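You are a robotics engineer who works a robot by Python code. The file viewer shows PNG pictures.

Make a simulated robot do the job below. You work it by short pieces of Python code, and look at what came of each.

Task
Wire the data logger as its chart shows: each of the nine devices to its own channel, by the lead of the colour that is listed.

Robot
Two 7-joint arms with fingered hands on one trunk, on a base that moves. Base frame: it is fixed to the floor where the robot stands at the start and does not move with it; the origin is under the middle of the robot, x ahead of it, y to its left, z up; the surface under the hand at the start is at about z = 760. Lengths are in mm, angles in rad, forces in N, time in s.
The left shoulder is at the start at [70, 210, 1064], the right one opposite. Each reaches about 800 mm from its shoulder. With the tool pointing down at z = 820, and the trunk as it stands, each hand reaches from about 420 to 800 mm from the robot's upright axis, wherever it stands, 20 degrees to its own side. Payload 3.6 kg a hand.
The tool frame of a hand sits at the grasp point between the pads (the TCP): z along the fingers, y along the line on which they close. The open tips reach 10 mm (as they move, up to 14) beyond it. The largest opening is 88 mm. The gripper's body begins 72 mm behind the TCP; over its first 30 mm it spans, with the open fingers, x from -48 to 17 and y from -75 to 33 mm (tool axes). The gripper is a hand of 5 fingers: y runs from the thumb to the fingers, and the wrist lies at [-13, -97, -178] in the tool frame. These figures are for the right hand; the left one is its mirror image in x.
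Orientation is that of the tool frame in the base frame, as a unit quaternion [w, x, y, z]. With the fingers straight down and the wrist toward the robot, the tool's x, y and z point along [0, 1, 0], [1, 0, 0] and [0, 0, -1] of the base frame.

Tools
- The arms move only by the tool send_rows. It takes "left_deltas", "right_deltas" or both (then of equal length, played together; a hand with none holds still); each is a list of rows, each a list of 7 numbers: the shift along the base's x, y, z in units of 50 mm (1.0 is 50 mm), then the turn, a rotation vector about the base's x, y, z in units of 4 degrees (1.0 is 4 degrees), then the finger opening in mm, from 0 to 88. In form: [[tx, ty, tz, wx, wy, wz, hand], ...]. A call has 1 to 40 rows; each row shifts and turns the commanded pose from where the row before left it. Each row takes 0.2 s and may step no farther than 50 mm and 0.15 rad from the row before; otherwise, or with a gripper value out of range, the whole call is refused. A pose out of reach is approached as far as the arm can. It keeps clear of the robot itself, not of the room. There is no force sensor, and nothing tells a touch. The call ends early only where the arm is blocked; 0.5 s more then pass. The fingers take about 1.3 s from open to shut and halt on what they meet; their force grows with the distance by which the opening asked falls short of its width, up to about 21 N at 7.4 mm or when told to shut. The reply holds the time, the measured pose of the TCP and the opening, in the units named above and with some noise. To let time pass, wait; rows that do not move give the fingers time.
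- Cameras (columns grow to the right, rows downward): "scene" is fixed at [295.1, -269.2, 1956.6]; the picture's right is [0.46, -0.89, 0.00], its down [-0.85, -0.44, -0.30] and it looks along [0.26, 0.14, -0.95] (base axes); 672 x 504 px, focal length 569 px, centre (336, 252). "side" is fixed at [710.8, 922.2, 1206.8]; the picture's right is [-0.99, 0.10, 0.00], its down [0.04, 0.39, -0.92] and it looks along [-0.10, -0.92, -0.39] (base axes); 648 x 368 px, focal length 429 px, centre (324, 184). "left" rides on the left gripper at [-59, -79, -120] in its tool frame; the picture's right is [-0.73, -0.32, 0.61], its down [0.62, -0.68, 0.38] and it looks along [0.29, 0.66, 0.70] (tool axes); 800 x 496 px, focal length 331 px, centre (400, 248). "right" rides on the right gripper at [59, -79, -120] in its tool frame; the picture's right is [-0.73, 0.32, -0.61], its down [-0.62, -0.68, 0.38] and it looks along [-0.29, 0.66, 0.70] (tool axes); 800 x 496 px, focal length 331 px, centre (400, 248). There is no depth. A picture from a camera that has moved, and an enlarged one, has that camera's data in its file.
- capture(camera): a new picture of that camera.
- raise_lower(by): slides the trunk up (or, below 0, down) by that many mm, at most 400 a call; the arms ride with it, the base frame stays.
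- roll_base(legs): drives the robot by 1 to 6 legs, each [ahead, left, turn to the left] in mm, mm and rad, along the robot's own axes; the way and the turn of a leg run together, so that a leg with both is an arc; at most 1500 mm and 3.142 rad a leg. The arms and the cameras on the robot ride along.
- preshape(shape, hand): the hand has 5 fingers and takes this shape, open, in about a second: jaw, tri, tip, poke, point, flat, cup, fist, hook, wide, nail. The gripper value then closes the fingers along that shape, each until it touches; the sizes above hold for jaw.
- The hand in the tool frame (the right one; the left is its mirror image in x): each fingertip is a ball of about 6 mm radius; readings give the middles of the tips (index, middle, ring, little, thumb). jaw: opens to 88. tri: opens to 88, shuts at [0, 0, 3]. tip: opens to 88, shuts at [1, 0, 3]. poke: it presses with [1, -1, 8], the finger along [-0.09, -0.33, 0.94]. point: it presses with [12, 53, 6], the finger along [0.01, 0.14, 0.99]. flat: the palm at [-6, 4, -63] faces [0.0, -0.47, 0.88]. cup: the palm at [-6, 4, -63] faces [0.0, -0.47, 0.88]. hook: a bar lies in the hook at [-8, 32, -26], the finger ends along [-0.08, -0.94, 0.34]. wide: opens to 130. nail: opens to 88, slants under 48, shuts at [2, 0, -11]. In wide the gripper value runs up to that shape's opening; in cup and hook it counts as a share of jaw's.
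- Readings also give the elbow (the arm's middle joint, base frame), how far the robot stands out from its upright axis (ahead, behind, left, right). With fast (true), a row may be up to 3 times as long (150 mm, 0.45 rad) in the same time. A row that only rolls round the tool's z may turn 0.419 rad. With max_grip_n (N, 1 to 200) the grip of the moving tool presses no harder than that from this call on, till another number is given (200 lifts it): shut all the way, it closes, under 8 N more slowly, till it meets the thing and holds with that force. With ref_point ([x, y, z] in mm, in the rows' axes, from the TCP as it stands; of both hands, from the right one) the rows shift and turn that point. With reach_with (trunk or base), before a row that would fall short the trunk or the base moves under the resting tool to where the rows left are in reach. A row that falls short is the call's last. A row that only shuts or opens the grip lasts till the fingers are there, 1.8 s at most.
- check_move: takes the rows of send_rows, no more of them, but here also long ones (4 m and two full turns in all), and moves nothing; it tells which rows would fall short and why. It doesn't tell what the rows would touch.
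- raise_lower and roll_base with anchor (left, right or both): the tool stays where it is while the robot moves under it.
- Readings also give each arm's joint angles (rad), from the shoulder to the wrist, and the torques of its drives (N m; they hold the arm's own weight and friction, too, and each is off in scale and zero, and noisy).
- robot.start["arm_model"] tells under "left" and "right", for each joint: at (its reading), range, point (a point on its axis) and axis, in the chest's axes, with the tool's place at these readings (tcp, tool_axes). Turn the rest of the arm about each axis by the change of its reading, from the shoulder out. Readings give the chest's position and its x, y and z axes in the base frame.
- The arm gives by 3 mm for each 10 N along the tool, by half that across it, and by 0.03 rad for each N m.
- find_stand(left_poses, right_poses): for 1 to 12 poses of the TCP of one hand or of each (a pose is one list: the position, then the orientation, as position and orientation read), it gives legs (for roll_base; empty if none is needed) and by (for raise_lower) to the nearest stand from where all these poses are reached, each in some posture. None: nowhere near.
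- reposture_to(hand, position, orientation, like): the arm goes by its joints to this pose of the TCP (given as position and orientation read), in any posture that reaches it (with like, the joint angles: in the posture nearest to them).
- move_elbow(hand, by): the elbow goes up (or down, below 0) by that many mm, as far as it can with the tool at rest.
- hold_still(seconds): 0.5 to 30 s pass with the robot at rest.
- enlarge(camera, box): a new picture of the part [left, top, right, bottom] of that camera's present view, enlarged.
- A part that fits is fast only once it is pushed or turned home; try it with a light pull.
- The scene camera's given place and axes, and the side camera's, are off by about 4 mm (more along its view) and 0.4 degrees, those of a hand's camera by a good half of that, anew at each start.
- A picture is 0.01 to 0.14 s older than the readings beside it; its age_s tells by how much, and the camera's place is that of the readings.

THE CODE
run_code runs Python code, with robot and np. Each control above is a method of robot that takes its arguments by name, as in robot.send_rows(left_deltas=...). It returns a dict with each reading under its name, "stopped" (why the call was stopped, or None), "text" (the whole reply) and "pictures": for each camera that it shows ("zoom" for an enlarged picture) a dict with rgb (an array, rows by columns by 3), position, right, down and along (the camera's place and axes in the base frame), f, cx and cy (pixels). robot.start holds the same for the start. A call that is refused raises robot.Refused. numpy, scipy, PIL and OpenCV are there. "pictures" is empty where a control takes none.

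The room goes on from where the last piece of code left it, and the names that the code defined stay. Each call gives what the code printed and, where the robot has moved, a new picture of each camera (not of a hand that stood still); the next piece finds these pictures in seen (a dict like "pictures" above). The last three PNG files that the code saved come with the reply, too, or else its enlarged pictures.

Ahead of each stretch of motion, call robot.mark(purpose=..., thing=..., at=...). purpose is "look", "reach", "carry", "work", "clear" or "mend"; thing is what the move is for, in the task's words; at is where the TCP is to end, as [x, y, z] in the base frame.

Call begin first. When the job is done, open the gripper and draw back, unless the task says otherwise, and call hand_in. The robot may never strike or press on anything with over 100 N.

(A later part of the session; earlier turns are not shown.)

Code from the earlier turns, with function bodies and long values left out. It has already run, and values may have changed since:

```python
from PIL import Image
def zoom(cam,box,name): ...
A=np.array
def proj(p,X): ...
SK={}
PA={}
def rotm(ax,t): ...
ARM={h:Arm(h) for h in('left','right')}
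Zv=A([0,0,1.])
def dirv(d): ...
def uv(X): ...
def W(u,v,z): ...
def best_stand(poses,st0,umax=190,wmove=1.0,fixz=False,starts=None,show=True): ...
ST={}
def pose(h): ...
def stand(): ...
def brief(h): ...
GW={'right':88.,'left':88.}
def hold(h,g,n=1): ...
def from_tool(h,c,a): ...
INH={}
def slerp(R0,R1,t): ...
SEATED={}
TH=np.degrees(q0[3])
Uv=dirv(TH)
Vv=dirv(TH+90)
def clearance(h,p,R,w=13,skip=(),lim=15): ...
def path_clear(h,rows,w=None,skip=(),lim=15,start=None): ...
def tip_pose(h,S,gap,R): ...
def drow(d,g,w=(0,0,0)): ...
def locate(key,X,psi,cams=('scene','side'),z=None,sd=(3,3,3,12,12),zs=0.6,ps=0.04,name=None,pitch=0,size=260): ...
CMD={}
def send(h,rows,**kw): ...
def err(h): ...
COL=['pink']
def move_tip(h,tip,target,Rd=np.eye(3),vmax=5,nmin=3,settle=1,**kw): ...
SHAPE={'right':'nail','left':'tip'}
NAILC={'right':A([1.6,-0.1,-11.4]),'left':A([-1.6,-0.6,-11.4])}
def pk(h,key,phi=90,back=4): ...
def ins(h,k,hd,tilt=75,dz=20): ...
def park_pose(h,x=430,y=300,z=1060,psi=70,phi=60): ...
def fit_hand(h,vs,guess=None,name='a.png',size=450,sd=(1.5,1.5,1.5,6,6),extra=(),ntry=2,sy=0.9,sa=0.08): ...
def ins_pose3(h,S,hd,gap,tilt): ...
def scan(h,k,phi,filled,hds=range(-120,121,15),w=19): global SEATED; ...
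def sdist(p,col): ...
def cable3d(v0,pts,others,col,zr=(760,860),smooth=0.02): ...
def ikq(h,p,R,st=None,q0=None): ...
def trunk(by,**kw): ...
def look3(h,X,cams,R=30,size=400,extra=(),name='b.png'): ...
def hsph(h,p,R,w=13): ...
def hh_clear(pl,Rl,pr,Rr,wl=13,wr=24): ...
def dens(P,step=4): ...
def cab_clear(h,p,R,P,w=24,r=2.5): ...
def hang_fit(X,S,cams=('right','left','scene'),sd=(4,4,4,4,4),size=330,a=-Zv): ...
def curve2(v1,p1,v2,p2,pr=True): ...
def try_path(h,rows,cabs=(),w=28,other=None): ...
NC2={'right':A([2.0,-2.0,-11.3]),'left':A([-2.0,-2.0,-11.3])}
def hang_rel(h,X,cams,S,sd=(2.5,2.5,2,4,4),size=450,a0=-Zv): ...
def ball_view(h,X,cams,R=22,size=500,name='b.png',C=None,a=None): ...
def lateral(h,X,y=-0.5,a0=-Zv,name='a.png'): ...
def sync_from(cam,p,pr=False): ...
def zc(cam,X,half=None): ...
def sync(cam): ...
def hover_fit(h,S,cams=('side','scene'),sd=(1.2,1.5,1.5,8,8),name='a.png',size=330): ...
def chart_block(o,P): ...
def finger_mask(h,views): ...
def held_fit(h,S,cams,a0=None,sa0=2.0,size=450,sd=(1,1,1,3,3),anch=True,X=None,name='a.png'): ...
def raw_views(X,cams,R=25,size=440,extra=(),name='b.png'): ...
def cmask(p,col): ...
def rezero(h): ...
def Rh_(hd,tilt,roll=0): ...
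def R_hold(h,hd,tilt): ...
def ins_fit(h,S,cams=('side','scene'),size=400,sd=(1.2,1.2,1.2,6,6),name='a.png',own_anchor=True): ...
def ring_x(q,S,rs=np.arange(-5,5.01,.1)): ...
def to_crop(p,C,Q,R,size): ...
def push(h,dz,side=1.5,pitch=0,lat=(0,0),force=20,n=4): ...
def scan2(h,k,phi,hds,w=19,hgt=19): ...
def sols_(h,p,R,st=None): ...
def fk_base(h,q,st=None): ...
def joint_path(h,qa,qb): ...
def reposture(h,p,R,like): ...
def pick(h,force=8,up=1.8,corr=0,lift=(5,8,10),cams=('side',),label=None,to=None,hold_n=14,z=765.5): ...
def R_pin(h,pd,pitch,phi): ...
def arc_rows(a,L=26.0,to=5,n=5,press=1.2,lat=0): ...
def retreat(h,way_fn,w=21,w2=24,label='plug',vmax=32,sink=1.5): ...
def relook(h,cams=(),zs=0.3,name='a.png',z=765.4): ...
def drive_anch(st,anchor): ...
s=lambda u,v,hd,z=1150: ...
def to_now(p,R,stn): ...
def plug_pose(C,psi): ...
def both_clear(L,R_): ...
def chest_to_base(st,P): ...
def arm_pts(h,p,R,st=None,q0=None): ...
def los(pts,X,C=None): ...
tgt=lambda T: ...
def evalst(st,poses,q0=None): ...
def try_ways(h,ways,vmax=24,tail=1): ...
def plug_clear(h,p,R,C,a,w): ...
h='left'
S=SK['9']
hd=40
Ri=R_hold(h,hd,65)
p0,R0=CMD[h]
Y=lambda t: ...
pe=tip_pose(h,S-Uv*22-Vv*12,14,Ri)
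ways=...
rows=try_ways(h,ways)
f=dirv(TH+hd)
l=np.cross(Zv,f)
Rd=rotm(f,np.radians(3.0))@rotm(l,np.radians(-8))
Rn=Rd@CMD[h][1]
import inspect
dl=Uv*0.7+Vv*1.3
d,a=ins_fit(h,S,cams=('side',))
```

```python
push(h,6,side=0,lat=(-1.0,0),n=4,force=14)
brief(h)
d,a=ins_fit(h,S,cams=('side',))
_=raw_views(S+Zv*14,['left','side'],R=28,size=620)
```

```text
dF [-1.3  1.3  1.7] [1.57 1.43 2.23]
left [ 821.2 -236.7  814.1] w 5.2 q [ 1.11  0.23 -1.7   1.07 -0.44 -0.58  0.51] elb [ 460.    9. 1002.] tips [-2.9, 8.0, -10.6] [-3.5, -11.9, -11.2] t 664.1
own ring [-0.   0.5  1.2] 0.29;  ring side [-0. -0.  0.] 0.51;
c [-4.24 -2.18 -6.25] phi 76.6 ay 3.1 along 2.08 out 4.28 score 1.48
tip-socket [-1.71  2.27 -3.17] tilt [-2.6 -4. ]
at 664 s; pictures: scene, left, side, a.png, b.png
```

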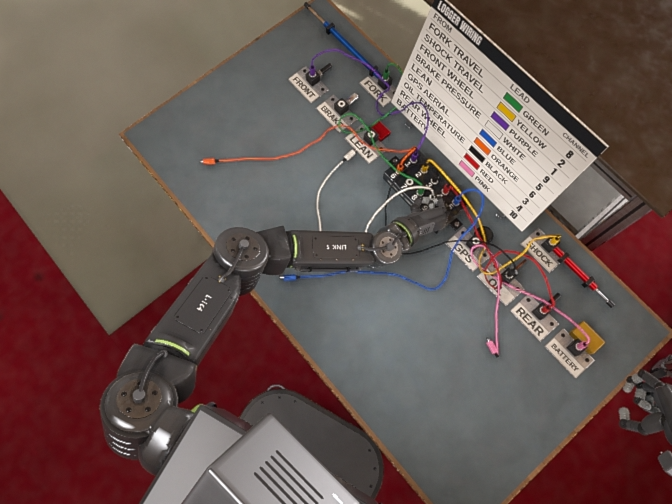

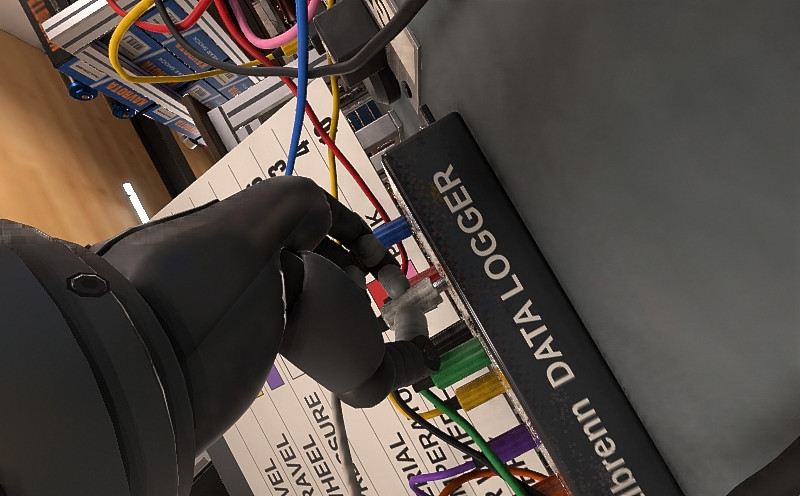

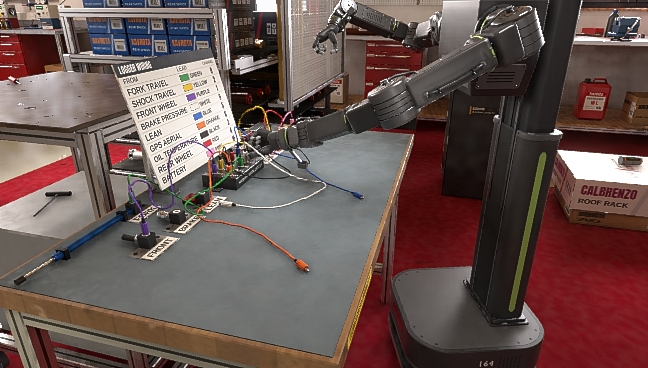

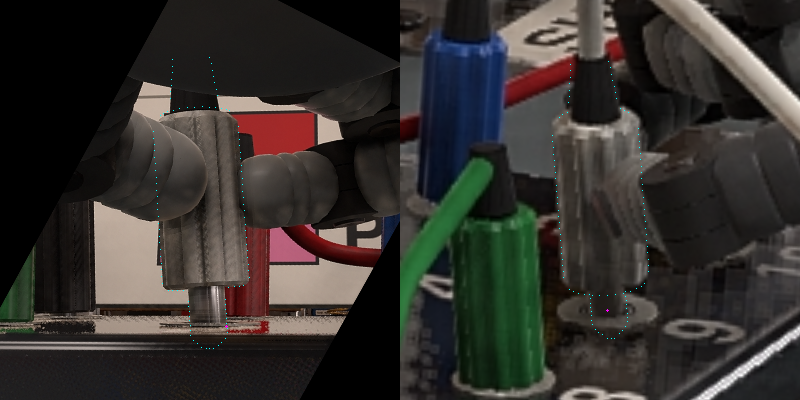

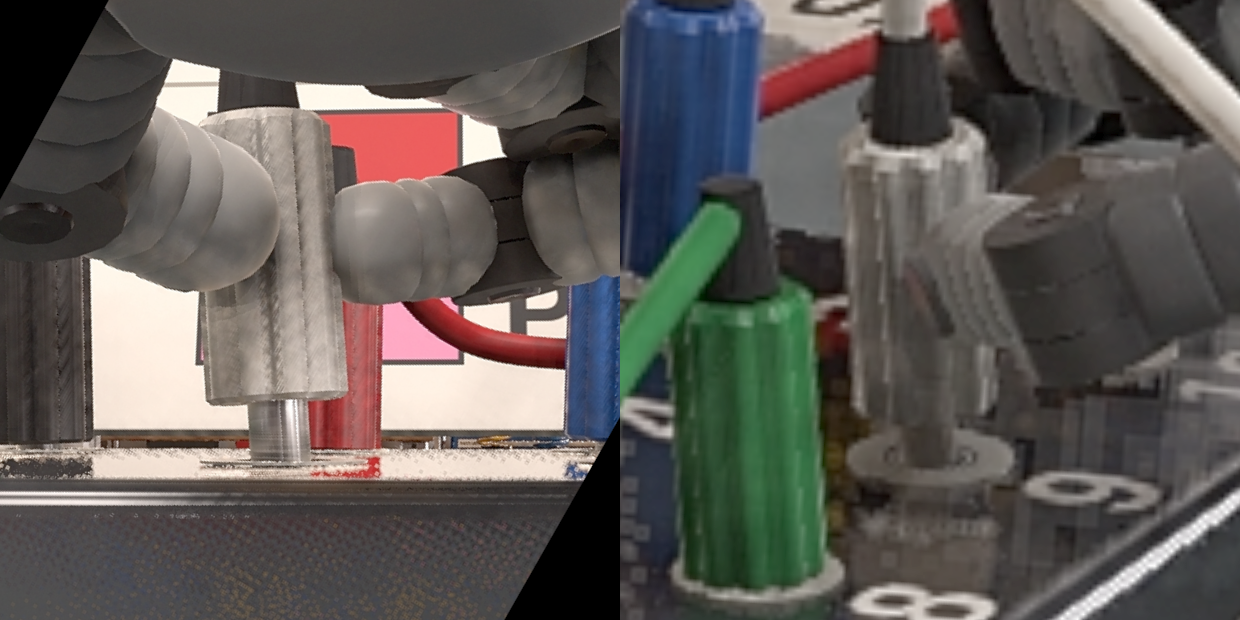

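```python
push(h,3.5,side=0,lat=(-0.6,-1.9),n=3,force=14)
brief(h)
_=raw_views(S+Zv*14,['left','side'],R=28,size=620,extra=[S,S+Zv*26,S+Zv*30])
```

```text
dF [0.9 0.  3.4] [1.33 1.18 3.63]
left [ 819.7 -238.5  812. ] w 5.2 q [ 1.11  0.22 -1.7   1.06 -0.45 -0.58  0.52] elb [ 457.    9. 1002.] tips [-2.9, 8.0, -10.6] [-1.2, -11.3, -11.8] t 665.3
at 665 s; pictures: scene, side, b.png
```

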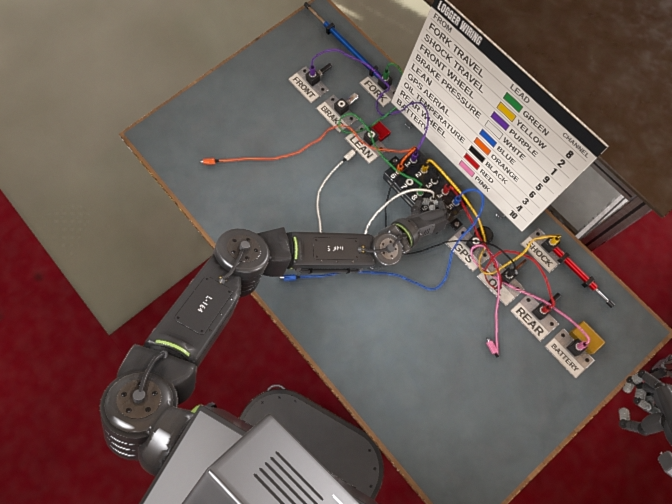

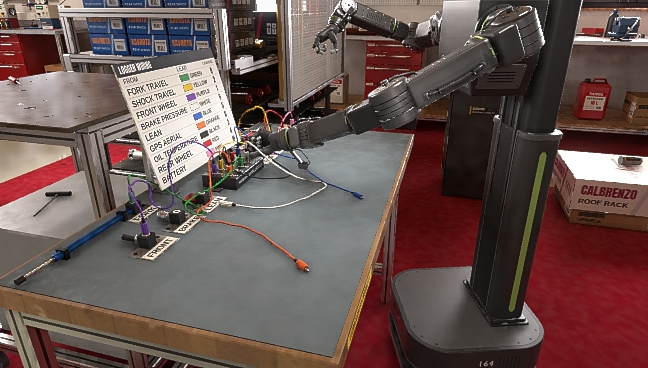

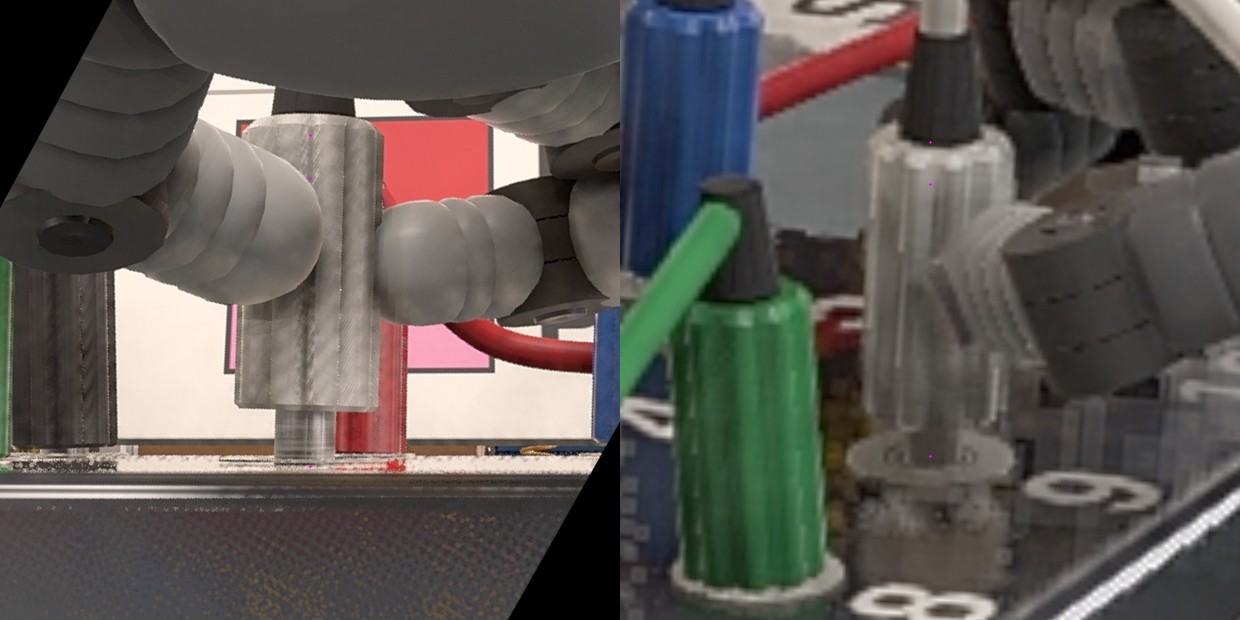

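```python
push(h,5.5,side=0,lat=(0.4,0.5),n=4,force=16)
brief(h)
_=raw_views(S+Zv*14,['left','side'],R=28,size=620,extra=[S,S+Zv*26,S+Zv*30])
```

```text
dF [-4.1 -0.8  4.8] [0.07 0.36 5.23]
left [ 819.  -239.   808.1] w 5.2 q [ 1.09  0.21 -1.7   1.04 -0.47 -0.57  0.53] elb [459.   4. 998.] tips [-2.9, 8.0, -10.6] [-1.1, -11.6, -12.5] t 666.6
at 667 s; pictures: scene, left, side, b.png
```

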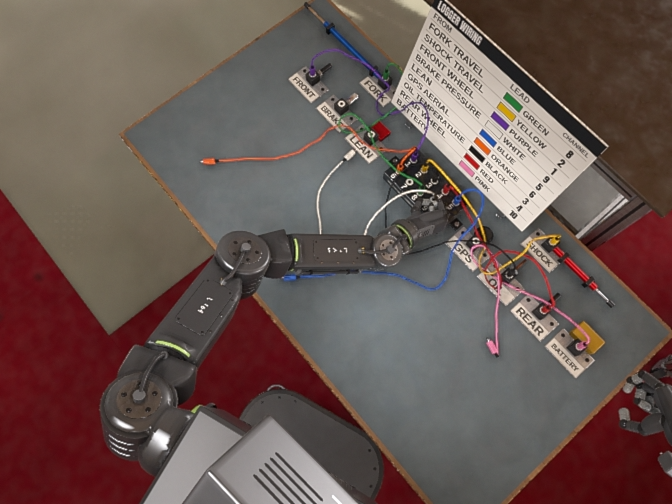

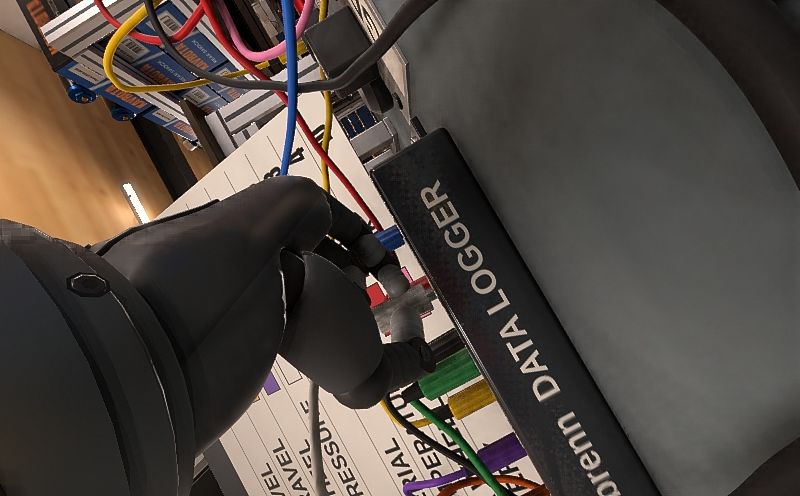

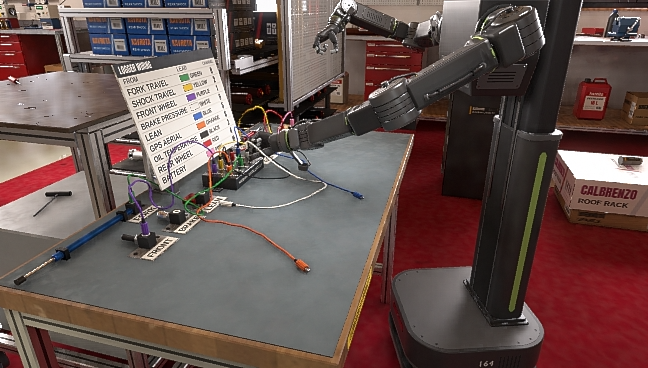

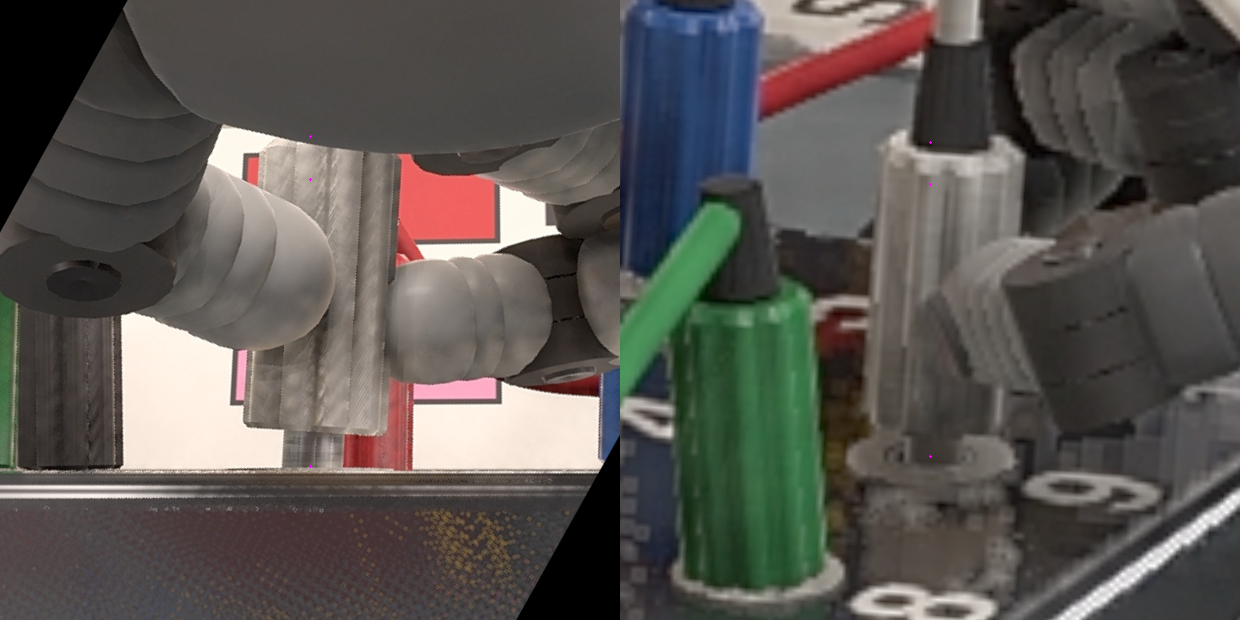

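```python
push(h,4.5,side=0,lat=(1.6,1.2),n=3,force=19)
brief(h)
_=raw_views(S+Zv*14,['left','side'],R=28,size=620,extra=[S,S+Zv*26,S+Zv*30])
```

```text
dF [-4.6  0.   3.4] [-0.26  1.04  5.83]
left [ 820.6 -237.8  804.2] w 5.4 q [ 1.08  0.2  -1.69  1.01 -0.5  -0.56  0.55] elb [457.   0. 998.] tips [-2.9, 8.0, -10.6] [-1.1, -11.6, -12.5] t 667.7
at 668 s; pictures: scene, left, side, b.png
```

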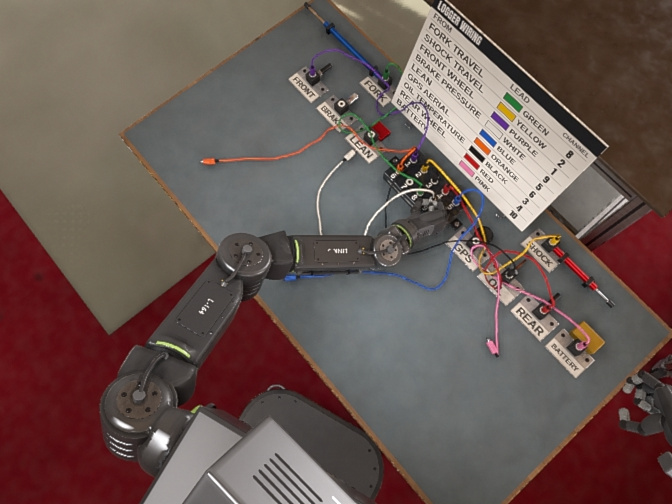

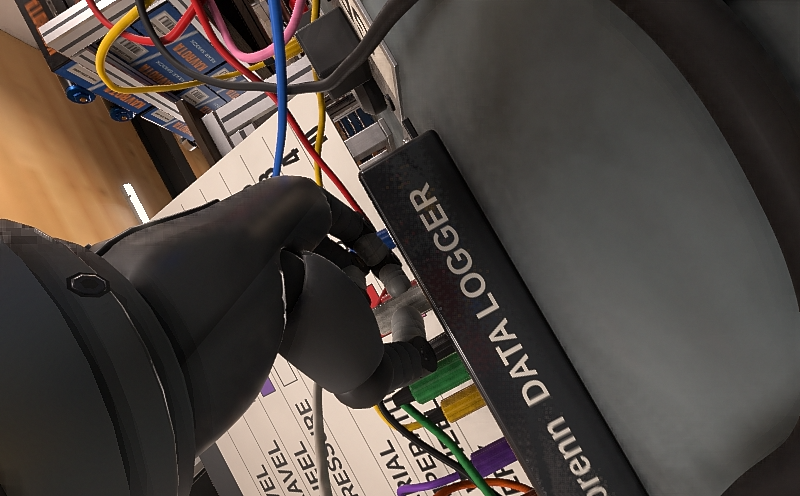

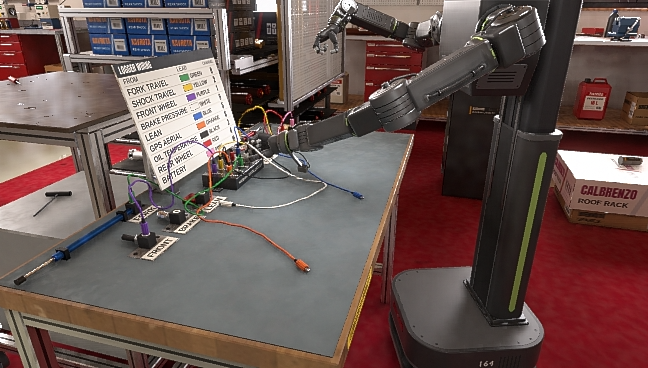

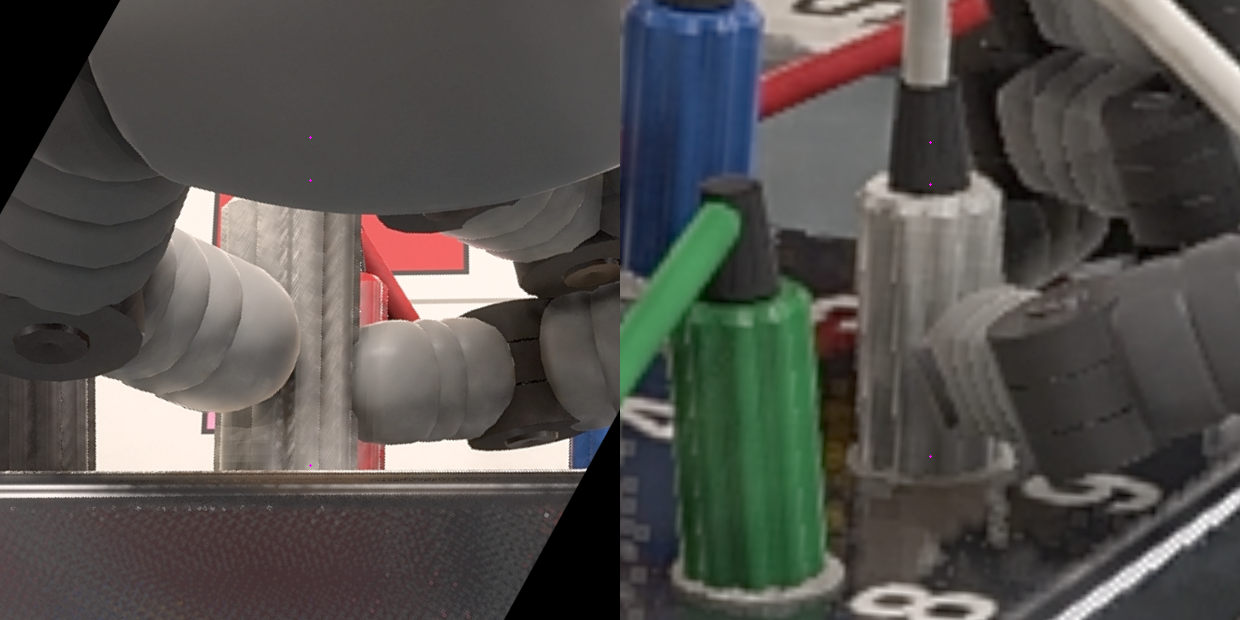

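```python
SEATED['9']='white'
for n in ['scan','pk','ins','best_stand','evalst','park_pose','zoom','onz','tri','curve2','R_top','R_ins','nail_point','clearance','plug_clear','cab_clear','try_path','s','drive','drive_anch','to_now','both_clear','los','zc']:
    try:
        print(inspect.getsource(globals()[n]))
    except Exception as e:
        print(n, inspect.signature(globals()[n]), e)
```

```text
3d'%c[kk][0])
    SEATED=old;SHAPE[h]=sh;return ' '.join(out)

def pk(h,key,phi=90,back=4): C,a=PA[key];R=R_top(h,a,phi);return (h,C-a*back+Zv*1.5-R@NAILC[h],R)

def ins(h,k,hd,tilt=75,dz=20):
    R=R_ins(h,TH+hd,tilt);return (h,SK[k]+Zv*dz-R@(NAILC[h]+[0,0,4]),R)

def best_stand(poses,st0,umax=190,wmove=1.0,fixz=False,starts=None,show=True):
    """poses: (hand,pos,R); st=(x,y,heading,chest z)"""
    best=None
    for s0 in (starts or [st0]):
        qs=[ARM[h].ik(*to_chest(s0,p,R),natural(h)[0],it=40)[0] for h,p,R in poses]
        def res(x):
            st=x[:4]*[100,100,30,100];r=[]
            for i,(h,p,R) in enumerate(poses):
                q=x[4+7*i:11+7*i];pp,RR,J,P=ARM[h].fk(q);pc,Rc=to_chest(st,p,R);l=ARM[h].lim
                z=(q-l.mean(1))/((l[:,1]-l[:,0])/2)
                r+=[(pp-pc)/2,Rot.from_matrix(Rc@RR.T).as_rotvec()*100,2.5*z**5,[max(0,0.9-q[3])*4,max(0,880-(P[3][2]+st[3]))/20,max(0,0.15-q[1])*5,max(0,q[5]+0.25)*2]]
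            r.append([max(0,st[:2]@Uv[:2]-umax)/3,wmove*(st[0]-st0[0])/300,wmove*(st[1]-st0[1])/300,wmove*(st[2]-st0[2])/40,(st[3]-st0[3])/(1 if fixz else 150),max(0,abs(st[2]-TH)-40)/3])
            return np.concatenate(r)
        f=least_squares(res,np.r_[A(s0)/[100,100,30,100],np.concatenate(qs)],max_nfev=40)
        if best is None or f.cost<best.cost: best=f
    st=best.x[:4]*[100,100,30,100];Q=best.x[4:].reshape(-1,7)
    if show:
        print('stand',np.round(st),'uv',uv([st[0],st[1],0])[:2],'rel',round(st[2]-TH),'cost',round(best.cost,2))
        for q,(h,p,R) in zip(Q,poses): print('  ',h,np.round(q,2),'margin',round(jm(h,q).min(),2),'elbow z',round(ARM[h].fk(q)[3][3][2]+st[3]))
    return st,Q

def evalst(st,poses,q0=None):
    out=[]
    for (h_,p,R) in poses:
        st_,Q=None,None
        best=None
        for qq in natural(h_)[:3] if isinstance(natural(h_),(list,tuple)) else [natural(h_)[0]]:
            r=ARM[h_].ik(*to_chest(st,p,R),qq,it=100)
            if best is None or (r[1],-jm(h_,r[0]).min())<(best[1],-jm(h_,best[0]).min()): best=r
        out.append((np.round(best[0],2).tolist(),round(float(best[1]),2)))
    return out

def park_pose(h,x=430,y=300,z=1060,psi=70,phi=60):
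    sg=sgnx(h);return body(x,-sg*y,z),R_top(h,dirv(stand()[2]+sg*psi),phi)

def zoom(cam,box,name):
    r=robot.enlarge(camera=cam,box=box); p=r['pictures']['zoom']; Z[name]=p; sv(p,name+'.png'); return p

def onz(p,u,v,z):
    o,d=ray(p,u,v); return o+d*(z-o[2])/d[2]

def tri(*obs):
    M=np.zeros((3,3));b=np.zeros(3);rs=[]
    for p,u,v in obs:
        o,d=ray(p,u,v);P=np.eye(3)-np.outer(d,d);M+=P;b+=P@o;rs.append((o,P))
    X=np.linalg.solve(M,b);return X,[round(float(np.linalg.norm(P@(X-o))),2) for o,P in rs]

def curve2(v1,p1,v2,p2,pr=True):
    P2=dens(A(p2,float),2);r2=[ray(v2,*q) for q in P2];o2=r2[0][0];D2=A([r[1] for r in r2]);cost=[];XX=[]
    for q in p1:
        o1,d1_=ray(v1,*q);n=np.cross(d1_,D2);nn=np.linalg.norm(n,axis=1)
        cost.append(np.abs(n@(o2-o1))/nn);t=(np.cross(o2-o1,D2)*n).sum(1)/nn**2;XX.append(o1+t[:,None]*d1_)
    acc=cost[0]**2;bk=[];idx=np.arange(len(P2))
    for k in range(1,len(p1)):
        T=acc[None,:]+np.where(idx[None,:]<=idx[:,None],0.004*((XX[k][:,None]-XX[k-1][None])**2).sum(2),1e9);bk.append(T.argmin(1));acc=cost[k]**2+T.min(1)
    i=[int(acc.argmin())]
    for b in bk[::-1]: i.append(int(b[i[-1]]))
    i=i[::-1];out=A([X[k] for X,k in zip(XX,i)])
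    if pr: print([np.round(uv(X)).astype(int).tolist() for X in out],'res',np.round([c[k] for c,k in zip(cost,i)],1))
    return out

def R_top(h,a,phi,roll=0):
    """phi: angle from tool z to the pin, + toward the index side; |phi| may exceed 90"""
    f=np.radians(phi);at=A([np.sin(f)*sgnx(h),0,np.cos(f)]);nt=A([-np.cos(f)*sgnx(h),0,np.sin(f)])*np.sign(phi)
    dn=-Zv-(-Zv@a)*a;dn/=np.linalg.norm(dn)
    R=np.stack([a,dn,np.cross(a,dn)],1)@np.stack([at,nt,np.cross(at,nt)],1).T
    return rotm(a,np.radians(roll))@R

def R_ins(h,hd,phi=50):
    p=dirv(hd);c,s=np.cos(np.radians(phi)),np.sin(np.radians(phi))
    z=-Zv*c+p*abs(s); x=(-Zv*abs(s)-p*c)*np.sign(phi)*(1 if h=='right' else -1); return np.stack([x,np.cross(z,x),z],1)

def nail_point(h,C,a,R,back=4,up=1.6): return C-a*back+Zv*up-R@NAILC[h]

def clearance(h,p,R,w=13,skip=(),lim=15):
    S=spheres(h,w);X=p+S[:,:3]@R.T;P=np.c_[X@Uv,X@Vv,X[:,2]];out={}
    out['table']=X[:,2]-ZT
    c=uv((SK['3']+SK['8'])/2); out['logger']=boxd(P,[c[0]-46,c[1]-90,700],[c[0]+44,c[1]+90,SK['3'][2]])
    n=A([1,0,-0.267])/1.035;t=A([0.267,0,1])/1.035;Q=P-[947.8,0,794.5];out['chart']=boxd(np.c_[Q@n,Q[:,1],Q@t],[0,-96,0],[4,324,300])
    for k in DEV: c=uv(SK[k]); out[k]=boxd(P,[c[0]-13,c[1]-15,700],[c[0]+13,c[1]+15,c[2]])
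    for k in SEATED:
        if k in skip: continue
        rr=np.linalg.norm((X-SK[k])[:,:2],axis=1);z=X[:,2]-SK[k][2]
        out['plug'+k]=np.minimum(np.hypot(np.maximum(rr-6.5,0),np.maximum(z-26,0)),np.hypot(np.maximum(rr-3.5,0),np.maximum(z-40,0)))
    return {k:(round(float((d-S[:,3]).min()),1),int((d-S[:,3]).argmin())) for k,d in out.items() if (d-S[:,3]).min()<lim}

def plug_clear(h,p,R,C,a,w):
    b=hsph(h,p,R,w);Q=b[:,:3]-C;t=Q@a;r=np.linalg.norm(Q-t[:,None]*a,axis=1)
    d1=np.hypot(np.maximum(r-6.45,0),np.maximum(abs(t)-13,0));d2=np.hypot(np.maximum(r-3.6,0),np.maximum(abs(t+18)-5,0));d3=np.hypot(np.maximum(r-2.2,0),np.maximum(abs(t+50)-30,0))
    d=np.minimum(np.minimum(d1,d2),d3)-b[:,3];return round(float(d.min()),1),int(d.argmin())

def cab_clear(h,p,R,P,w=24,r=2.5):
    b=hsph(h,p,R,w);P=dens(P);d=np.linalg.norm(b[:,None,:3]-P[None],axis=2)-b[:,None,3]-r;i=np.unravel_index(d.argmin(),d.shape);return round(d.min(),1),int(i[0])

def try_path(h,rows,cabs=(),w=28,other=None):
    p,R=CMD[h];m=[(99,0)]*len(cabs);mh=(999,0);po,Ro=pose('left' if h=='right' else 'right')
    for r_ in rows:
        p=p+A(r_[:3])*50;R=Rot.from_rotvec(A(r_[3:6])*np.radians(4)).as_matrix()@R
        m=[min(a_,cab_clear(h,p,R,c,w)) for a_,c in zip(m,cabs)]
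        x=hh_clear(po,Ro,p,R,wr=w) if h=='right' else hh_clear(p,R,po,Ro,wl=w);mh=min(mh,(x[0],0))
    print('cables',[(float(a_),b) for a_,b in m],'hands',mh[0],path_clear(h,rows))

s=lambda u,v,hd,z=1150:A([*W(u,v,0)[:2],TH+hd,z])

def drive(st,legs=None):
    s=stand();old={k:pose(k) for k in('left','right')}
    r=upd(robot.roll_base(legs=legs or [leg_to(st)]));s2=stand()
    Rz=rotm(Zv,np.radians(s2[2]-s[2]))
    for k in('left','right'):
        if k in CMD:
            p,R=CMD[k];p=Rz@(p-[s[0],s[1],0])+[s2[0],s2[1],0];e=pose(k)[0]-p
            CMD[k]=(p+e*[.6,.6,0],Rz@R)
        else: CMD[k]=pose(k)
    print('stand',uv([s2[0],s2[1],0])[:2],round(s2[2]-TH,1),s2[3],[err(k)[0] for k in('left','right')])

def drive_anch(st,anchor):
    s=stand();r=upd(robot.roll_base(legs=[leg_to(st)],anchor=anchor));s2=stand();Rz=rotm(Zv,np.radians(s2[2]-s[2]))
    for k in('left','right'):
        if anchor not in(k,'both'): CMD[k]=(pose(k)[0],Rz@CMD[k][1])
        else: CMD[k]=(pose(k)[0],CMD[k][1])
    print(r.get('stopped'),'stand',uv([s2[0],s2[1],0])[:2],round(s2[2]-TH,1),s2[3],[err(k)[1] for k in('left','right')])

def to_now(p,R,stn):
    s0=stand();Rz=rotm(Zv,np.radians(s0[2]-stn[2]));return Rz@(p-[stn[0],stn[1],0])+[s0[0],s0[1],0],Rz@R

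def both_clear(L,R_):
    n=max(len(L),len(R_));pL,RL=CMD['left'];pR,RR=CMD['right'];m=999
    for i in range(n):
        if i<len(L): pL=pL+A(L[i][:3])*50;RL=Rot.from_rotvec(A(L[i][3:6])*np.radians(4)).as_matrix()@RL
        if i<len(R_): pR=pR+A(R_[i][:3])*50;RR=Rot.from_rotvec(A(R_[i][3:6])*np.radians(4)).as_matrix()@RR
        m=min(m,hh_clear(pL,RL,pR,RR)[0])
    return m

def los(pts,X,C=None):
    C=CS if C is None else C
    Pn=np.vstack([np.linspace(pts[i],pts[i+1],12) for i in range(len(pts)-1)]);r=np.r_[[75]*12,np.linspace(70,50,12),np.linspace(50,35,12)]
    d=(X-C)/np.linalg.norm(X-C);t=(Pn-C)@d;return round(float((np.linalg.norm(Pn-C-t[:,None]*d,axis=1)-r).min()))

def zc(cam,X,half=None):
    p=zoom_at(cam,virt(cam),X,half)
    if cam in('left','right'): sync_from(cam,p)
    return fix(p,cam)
at 668 s; pictures: none, as the robot has not moved
```

```python
X=W(725,-200,765.4)
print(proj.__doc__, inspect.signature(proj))
r=robot.capture(camera='right');Image.fromarray(r['pictures']['right']['rgb']).save('a.png')
r=robot.enlarge(camera='scene',box=[410,160,610,370]);Image.fromarray(r['pictures']['zoom']['rgb']).save('b.png')
r=robot.enlarge(camera='scene',box=[290,80,450,240]);Image.fromarray(r['pictures']['zoom']['rgb']).save('c.png')
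```

```text
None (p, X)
at 668 s; pictures: a.png, b.png, c.png
```

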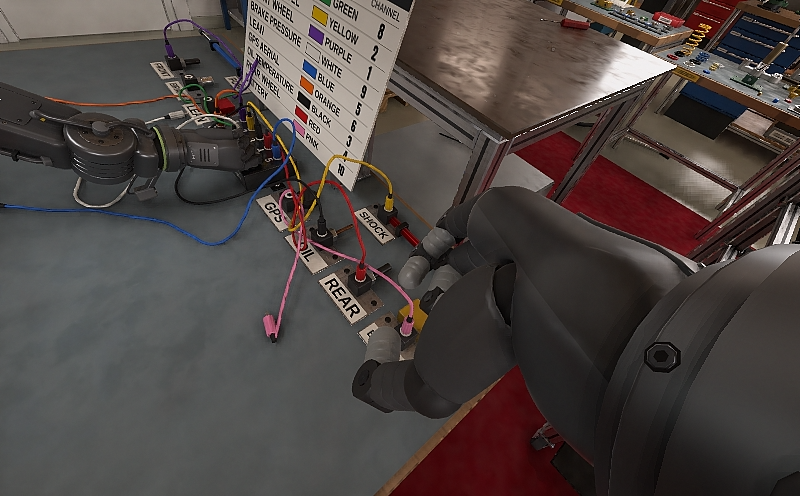

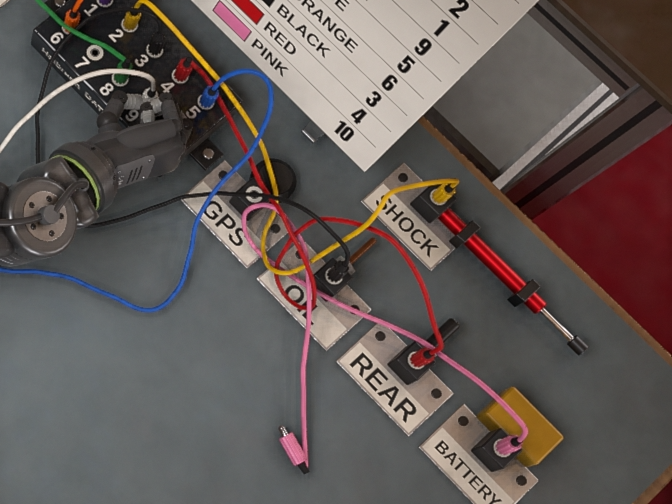

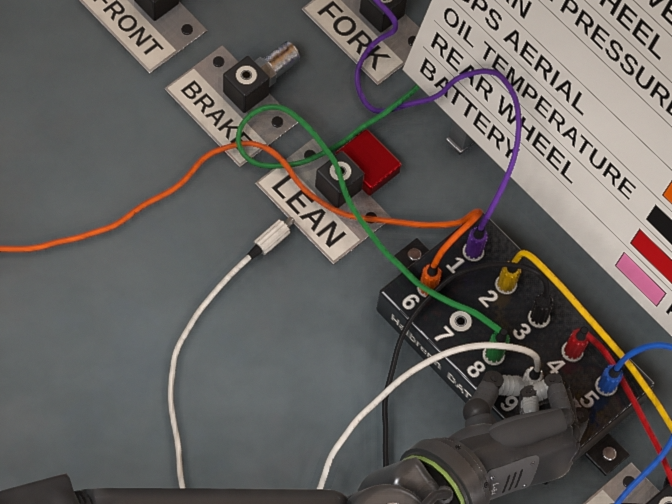

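```python
COL[0]='pink'
print(PA.keys())
im=locate('P1',W(725,-200,765.4),TH+30,cams=('scene','right','side'),name='a.png',size=330)
zs=zoom('scene',[462,225,582,365],'b');zr=zoom('right',[200,160,380,350],'c')
```

```text
dict_keys([('green', 0), ('green', 1), ('orange', 0), ('orange', 1), ('black', 0), ('black', 1), ('white', 0), ('white', 1), ('blue', 0), ('blue', 1), ('yellow', 0), ('yellow', 1), ('red', 0), ('red', 1), ('pink', 0), ('pink', 1), ('purple', 0), ('purple', 1), ('yellow', 'c'), ('green', 'd')])
P1 uv [ 730.9 -231.9  764.3] psi(table) 75.2 pitch 1.5 score 1.76 225 0.06
at 668 s; pictures: a.png, b.png, c.png
```

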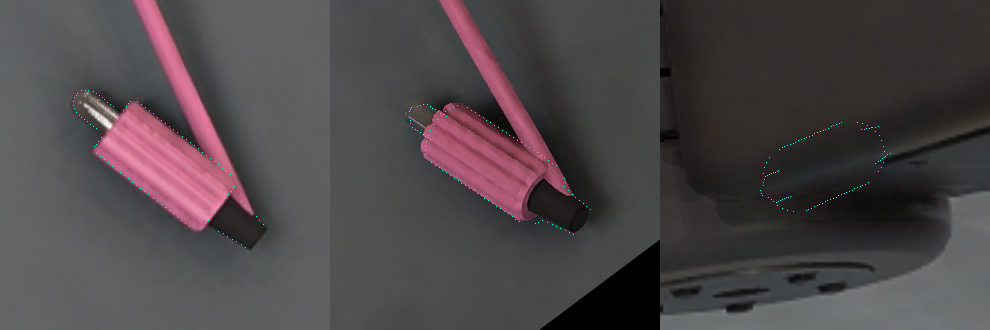

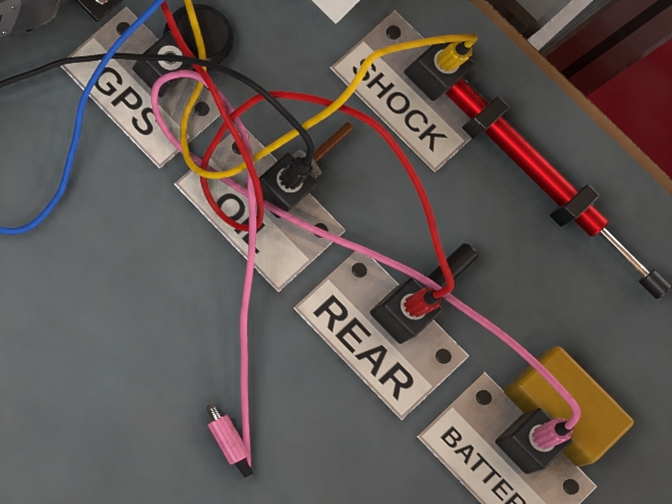

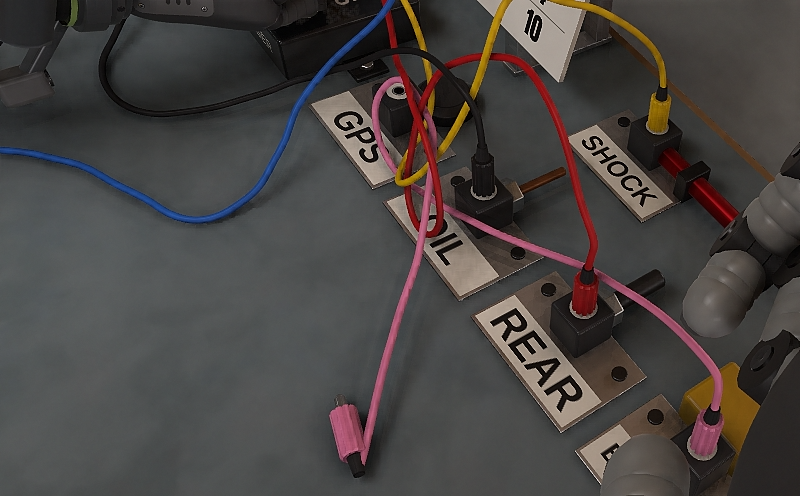

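```python
for hh in('left','right'): print(hh,scan(hh,'10',73,list(SEATED),hds=range(-90,91,15)))
print(list(range(-90,91,15)))
za=zoom('scene',[470,222,540,292],'a');zb=zoom('right',[265,170,345,260],'b');zc_=zoom('left',[80,0,420,160],'c')
```

```text
left -28 -14 -14  -7  -7  -8  -6   1   8  10  10   9   2
right -10  -7  -7  -1  -8  -7  -4   1   8  10  -8   3 -25
[-90, -75, -60, -45, -30, -15, 0, 15, 30, 45, 60, 75, 90]
at 668 s; pictures: a.png, b.png, c.png
```

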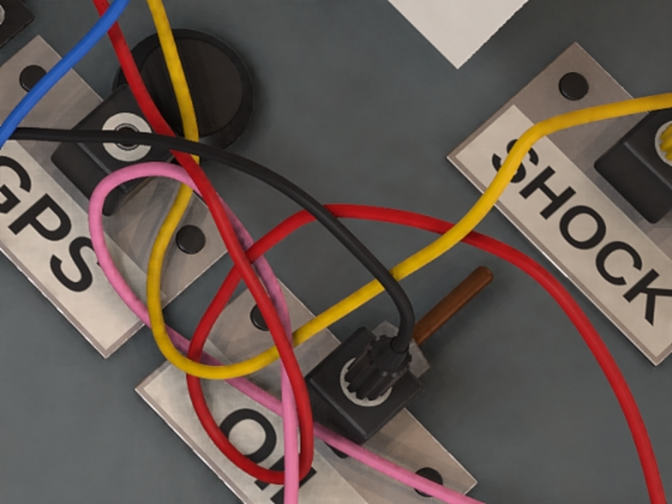

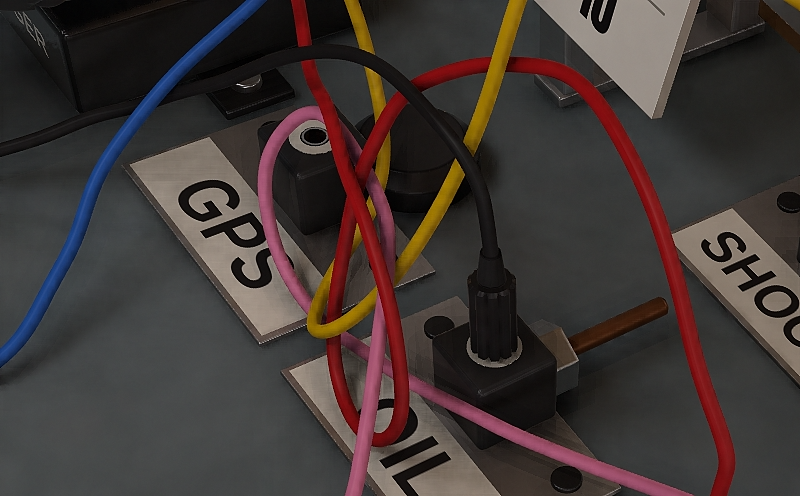

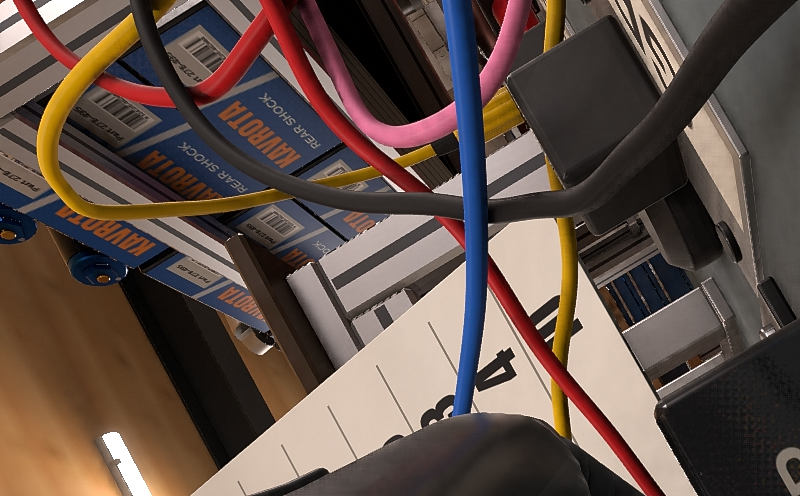

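```python
print('pink');cP=curve2(zs,[(250,470),(246,420),(244,360),(247,300),(252,240),(250,190),(240,145),(215,100),(185,73),(158,90),(160,130),(190,162),(240,195),(300,226),(370,255),(440,288),(510,335),(570,395)],
   zr,[(364,470),(372,420),(384,365),(404,300),(422,245),(430,190),(433,140),(420,100),(396,80),(378,98),(377,130),(392,165),(418,190),(470,220),(540,250),(600,275),(670,325),(718,380)])
print('black');cK=curve2(zs,[(310,150),(295,115),(260,85),(215,64),(160,57),(100,60),(50,70),(0,83)],
   zr,[(482,148),(474,110),(455,78),(420,55),(390,52),(340,68),(290,88),(240,100),(190,110),(150,114),(115,100)])
print('blue');cB=curve2(zs,[(160,3),(120,38),(90,80),(76,130),(66,180),(45,220),(20,231),(0,230)],
   zr,[(392,0),(365,32),(330,62),(300,100),(280,150),(258,190),(225,213),(195,219),(165,208),(130,190)])
print('red');cR=curve2(zs,[(167,5),(195,55),(225,110),(250,160),(260,205),(248,228),(215,215),(204,170),(225,125),(270,97),(330,103),(385,135),(420,190),(440,250),(447,285)],
   zr,[(390,20),(397,60),(413,110),(430,155),(440,205),(432,234),(413,222),(408,170),(422,105),(448,68),(495,56),(540,80),(568,150),(588,215),(594,255)])
```

```text
pink
[[727, -250, 755], [745, -228, 758], [768, -202, 763], [793, -177, 769], [817, -154, 778], [835, -132, 786], [850, -108, 787], [864, -78, 774], [852, -56, 800], [843, -51, 772], [837, -68, 745], [824, -96, 776], [828, -130, 788], [840, -166, 790], [857, -204, 795], [869, -243, 805], [877, -287, 810], [876, -332, 813]] res [2.2 0.2 0.3 0.1 0.2 0.3 0.2 1.  0.  0.4 5.4 5.8 0.6 0.1 0.1 0.2 0.1 0.2]
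black
[[864, -138, 822], [868, -118, 833], [863, -92, 839], [856, -66, 831], [843, -40, 812], [823, -16, 789], [802, 0, 774], [776, 15, 765]] res [0.1 0.  0.  0.3 0.4 0.3 0.6 0.5]
blue
[[864, -17, 817], [838, -15, 799], [812, -21, 783], [789, -37, 767], [766, -55, 759], [739, -64, 758], [722, -60, 764], [709, -53, 777]] res [0.  0.  0.1 0.4 0.2 0.4 0.  0.4]
red
[[875, -18, 797], [862, -52, 806], [850, -88, 808], [843, -119, 800], [835, -142, 781], [823, -147, 773], [819, -129, 759], [835, -104, 756], [848, -94, 797], [864, -101, 836], [875, -126, 863], [878, -159, 876], [881, -194, 853], [874, -226, 831], [865, -243, 823]] res [0.3 0.1 0.  0.1 0.4 0.  5.6 0.3 0.3 0.3 0.5 0.5 0.4 0.2 0.4]
at 668 s; pictures: none, as the robot has not moved
```

```python
cP2=cP[[0,1,2,3,4,5,6,8,11,12,13,14,15,16,17]]+Zv*5;cK2=cK+Zv*5;cB2=cB[:6]+Zv*4;cR2=np.delete(cR,[6,7],0)+Zv*5
C,a=PA['P1'];C=A([C[0],C[1],765.4]);Hg=C-23*a*[1,1,0]
def setpsi(key,psi): aa=dirv(TH+psi);PA[key]=(Hg+23*aa,aa)
setpsi('P1r',130);setpsi('P1l',190)
print('now',stand(),uv([*stand()[:2],0]))
for hh,key,hd_ in(('right','P1r',30),('right','P1r',40),('left','P1l',45),('left','P1l',60)):
    print(hh,hd_)
    P_=[pk(hh,key,65,6),ins(hh,'10',hd_,72)]
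    st,Q=best_stand(P_,stand(),umax=192)
    p,R=P_[1][1:];sh=SHAPE[hh]
    print('  clear',clearance(hh,p-Zv*5,R,w=10),'strands K,B,P,R',[cab_clear(hh,p-Zv*5,R,c_,10) for c_ in(cK2,cB2,cP2,cR2)])
```

```text
now [ 110.7        -230.3          -1.66157761 1146.3       ] [ 188.3 -172.8    0. ]
right 30
stand [ 102. -263.   10. 1108.] uv [ 192.  -206.9] rel 32 cost 0.19
   right [ 0.1   1.4  -0.63  1.95  1.41 -0.41  0.37] margin 0.56 elbow z 1038
   right [ 0.94  0.64 -1.27  1.31  0.69 -0.03 -0.95] margin 1.05 elbow z 956
  clear {'table': (13.4, 27), 'logger': (9.3, 0), 'plug9': (13.4, 1)} strands K,B,P,R [(np.float64(13.3), 20), (np.float64(8.3), 20), (np.float64(37.2), 27), (np.float64(34.7), 19)]
right 40
stand [ 101. -264.   11. 1102.] uv [ 192.1 -207.8] rel 32 cost 0.59
   right [-0.02  1.39 -0.48  1.96  1.4  -0.45  0.37] margin 0.55 elbow z 1028
   right [ 1.1   0.67 -1.51  1.21  0.09  0.23 -0.23] margin 1.06 elbow z 983
  clear {'table': (13.4, 27), 'logger': (9.3, 0)} strands K,B,P,R [(np.float64(8.1), 21), (np.float64(3.0), 20), (np.float64(12.2), 27), (np.float64(24.5), 27)]
left 45
stand [ 111. -240.  -30. 1147.] uv [ 192.  -181.6] rel -8 cost 0.5
   left [ 1.09  0.28 -1.46  0.92  2.01 -1.03 -0.77] margin 0.38 elbow z 1006
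   left [ 0.29  0.55 -0.5   1.6  -0.54 -0.75 -0.14] margin 0.67 elbow z 893
  clear {'table': (13.4, 27), 'logger': (9.3, 0)} strands K,B,P,R [(np.float64(11.3), 4), (np.float64(4.2), 3), (np.float64(41.3), 3), (np.float64(20.1), 2)]
left 60
stand [ 106. -253.  -30. 1162.] uv [ 192.  -195.9] rel -8 cost 0.53
   left [ 1.06  0.3  -1.45  0.9   2.01 -1.03 -0.82] margin 0.38 elbow z 1014
   left [ 0.27  0.27 -0.28  1.47 -0.81 -0.84 -0.17] margin 0.58 elbow z 880
  clear {'table': (13.4, 27), 'logger': (9.3, 0)} strands K,B,P,R [(np.float64(3.6), 4), (np.float64(-1.2), 3), (np.float64(30.0), 4), (np.float64(17.8), 2)]
at 668 s; pictures: none, as the robot has not moved
```

```python
P_=[pk('right','P1r',65,6),ins('right','10',30,72),ins('right','10',35,72)]
setpsi('P1a',80);P_.append(pk('right','P1a',65,-20))
for o in evalst(stand(),P_): print(o)
print(ARM['right'].lim)
print(SHAPE,GW,NAILC,NC2)
hh,p,R=pk('right','P1r',65,6);C,a=PA['P1r'];b=hsph('right',p,R,24);n_=np.cross(a,Zv)
for i,x in enumerate(b):
    if x[2]-x[3]<790: print(i,'along',round((x[:3]-C)@a,1),'side(far+)',round((x[:3]-C)@n_,1),'z',round(x[2],1),'r',x[3])
print(ST['right_fingertips'],ST['right_gripper_width'])
```

```text
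([0.27, 0.99, -0.61, 1.71, 1.39, -0.74, 0.03], 0.0)
([0.76, 0.24, -0.85, 0.98, -1.27, 0.37, 0.52], 0.0)
([0.74, 0.18, -0.68, 0.9, -1.32, 0.56, 0.41], 0.01)
([0.15, 0.75, -0.54, 1.95, 0.21, -1.05, 1.44], 0.01)
[[-1.15192  2.96706]
 [-0.40143  2.56563]
 [-2.56563  2.56563]
 [ 0.03491  2.51327]
 [-2.86234  2.86234]
 [-1.41372  1.41372]
 [-3.00197  3.00197]]
{'right': 'nail', 'left': 'nail'} {'right': 24, 'left': 0} {'right': array([  1.6,  -0.1, -11.4]), 'left': array([ -1.6,  -0.6, -11.4])} {'right': array([  2. ,  -2. , -11.3]), 'left': array([ -2. ,  -2. , -11.3])}
0 along -5.8 side(far+) 17.6 z 766.8 r 6.8
1 along -7.3 side(far+) 28.3 z 771.8 r 7.0
2 along -12.2 side(far+) 42.3 z 785.9 r 8.0
5 along -23.8 side(far+) 32.1 z 782.4 r 8.5
6 along -21.7 side(far+) 8.1 z 777.9 r 7.5
7 along -26.4 side(far+) -3.9 z 787.9 r 6.5
9 along -38.2 side(far+) 28.1 z 780.1 r 8.5
10 along -37.4 side(far+) 6.1 z 778.3 r 7.5
11 along -41.5 side(far+) -5.9 z 789.6 r 6.5
13 along -53.9 side(far+) 20.1 z 780.6 r 8.0
14 along -50.3 side(far+) 3.1 z 780.0 r 7.0
15 along -51.8 side(far+) -6.9 z 790.3 r 6.0
17 along -6.3 side(far+) -17.4 z 767.0 r 6.8
18 along -9.8 side(far+) -31.8 z 773.5 r 8.5
19 along -15.7 side(far+) -37.8 z 786.2 r 8.5
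20 along -21.6 side(far+) -43.7 z 798.9 r 10.0
29 along -9.9 side(far+) 35.3 z 779.0 r 7.0
30 along -8.0 side(far+) -24.9 z 770.3 r 7.0
[[2.1, 17.7, -9.7], [-7.9, -3.9, -38.2], [-20.7, -6.3, -46.1], [-31.0, -6.5, -52.4], [2.1, -19.2, -12.0]] 24.1
at 668 s; pictures: none, as the robot has not moved
```

```python
h='left';pp,Rp=park_pose(h,520,260,1080,90,60);print(uv(pp))
retreat(h,lambda pm,R0,f:[(pm-f*22+Zv*9,R0),(pm-f*58+Zv*45,slerp(R0,Rp,.05)),(pm-f*95+Zv*140,slerp(R0,Rp,.35)),(pp,Rp)],w=20,w2=24,label='white plug in channel 9',sink=0)
_=raw_views(S+Zv*14,['scene','side'],R=45,size=500,extra=[S,S+Zv*26])
```

```text
[ 587.1  250.2 1080. ]
23 {'table': (14.7, 27, 0), 'logger': (6.9, 0, 0), 'plug9': (7.0, 17, 0)}
left [ 638.9   16.1 1079.1] w 24.4 q [ 1.18  1.27 -0.84  1.94  1.54 -1.12  0.81] elb [ 303.  258. 1120.] tips [-1.9, 18.3, -9.9] [-2.4, -18.0, -12.7] t 674.6
at 675 s; pictures: scene, left, side, b.png
```

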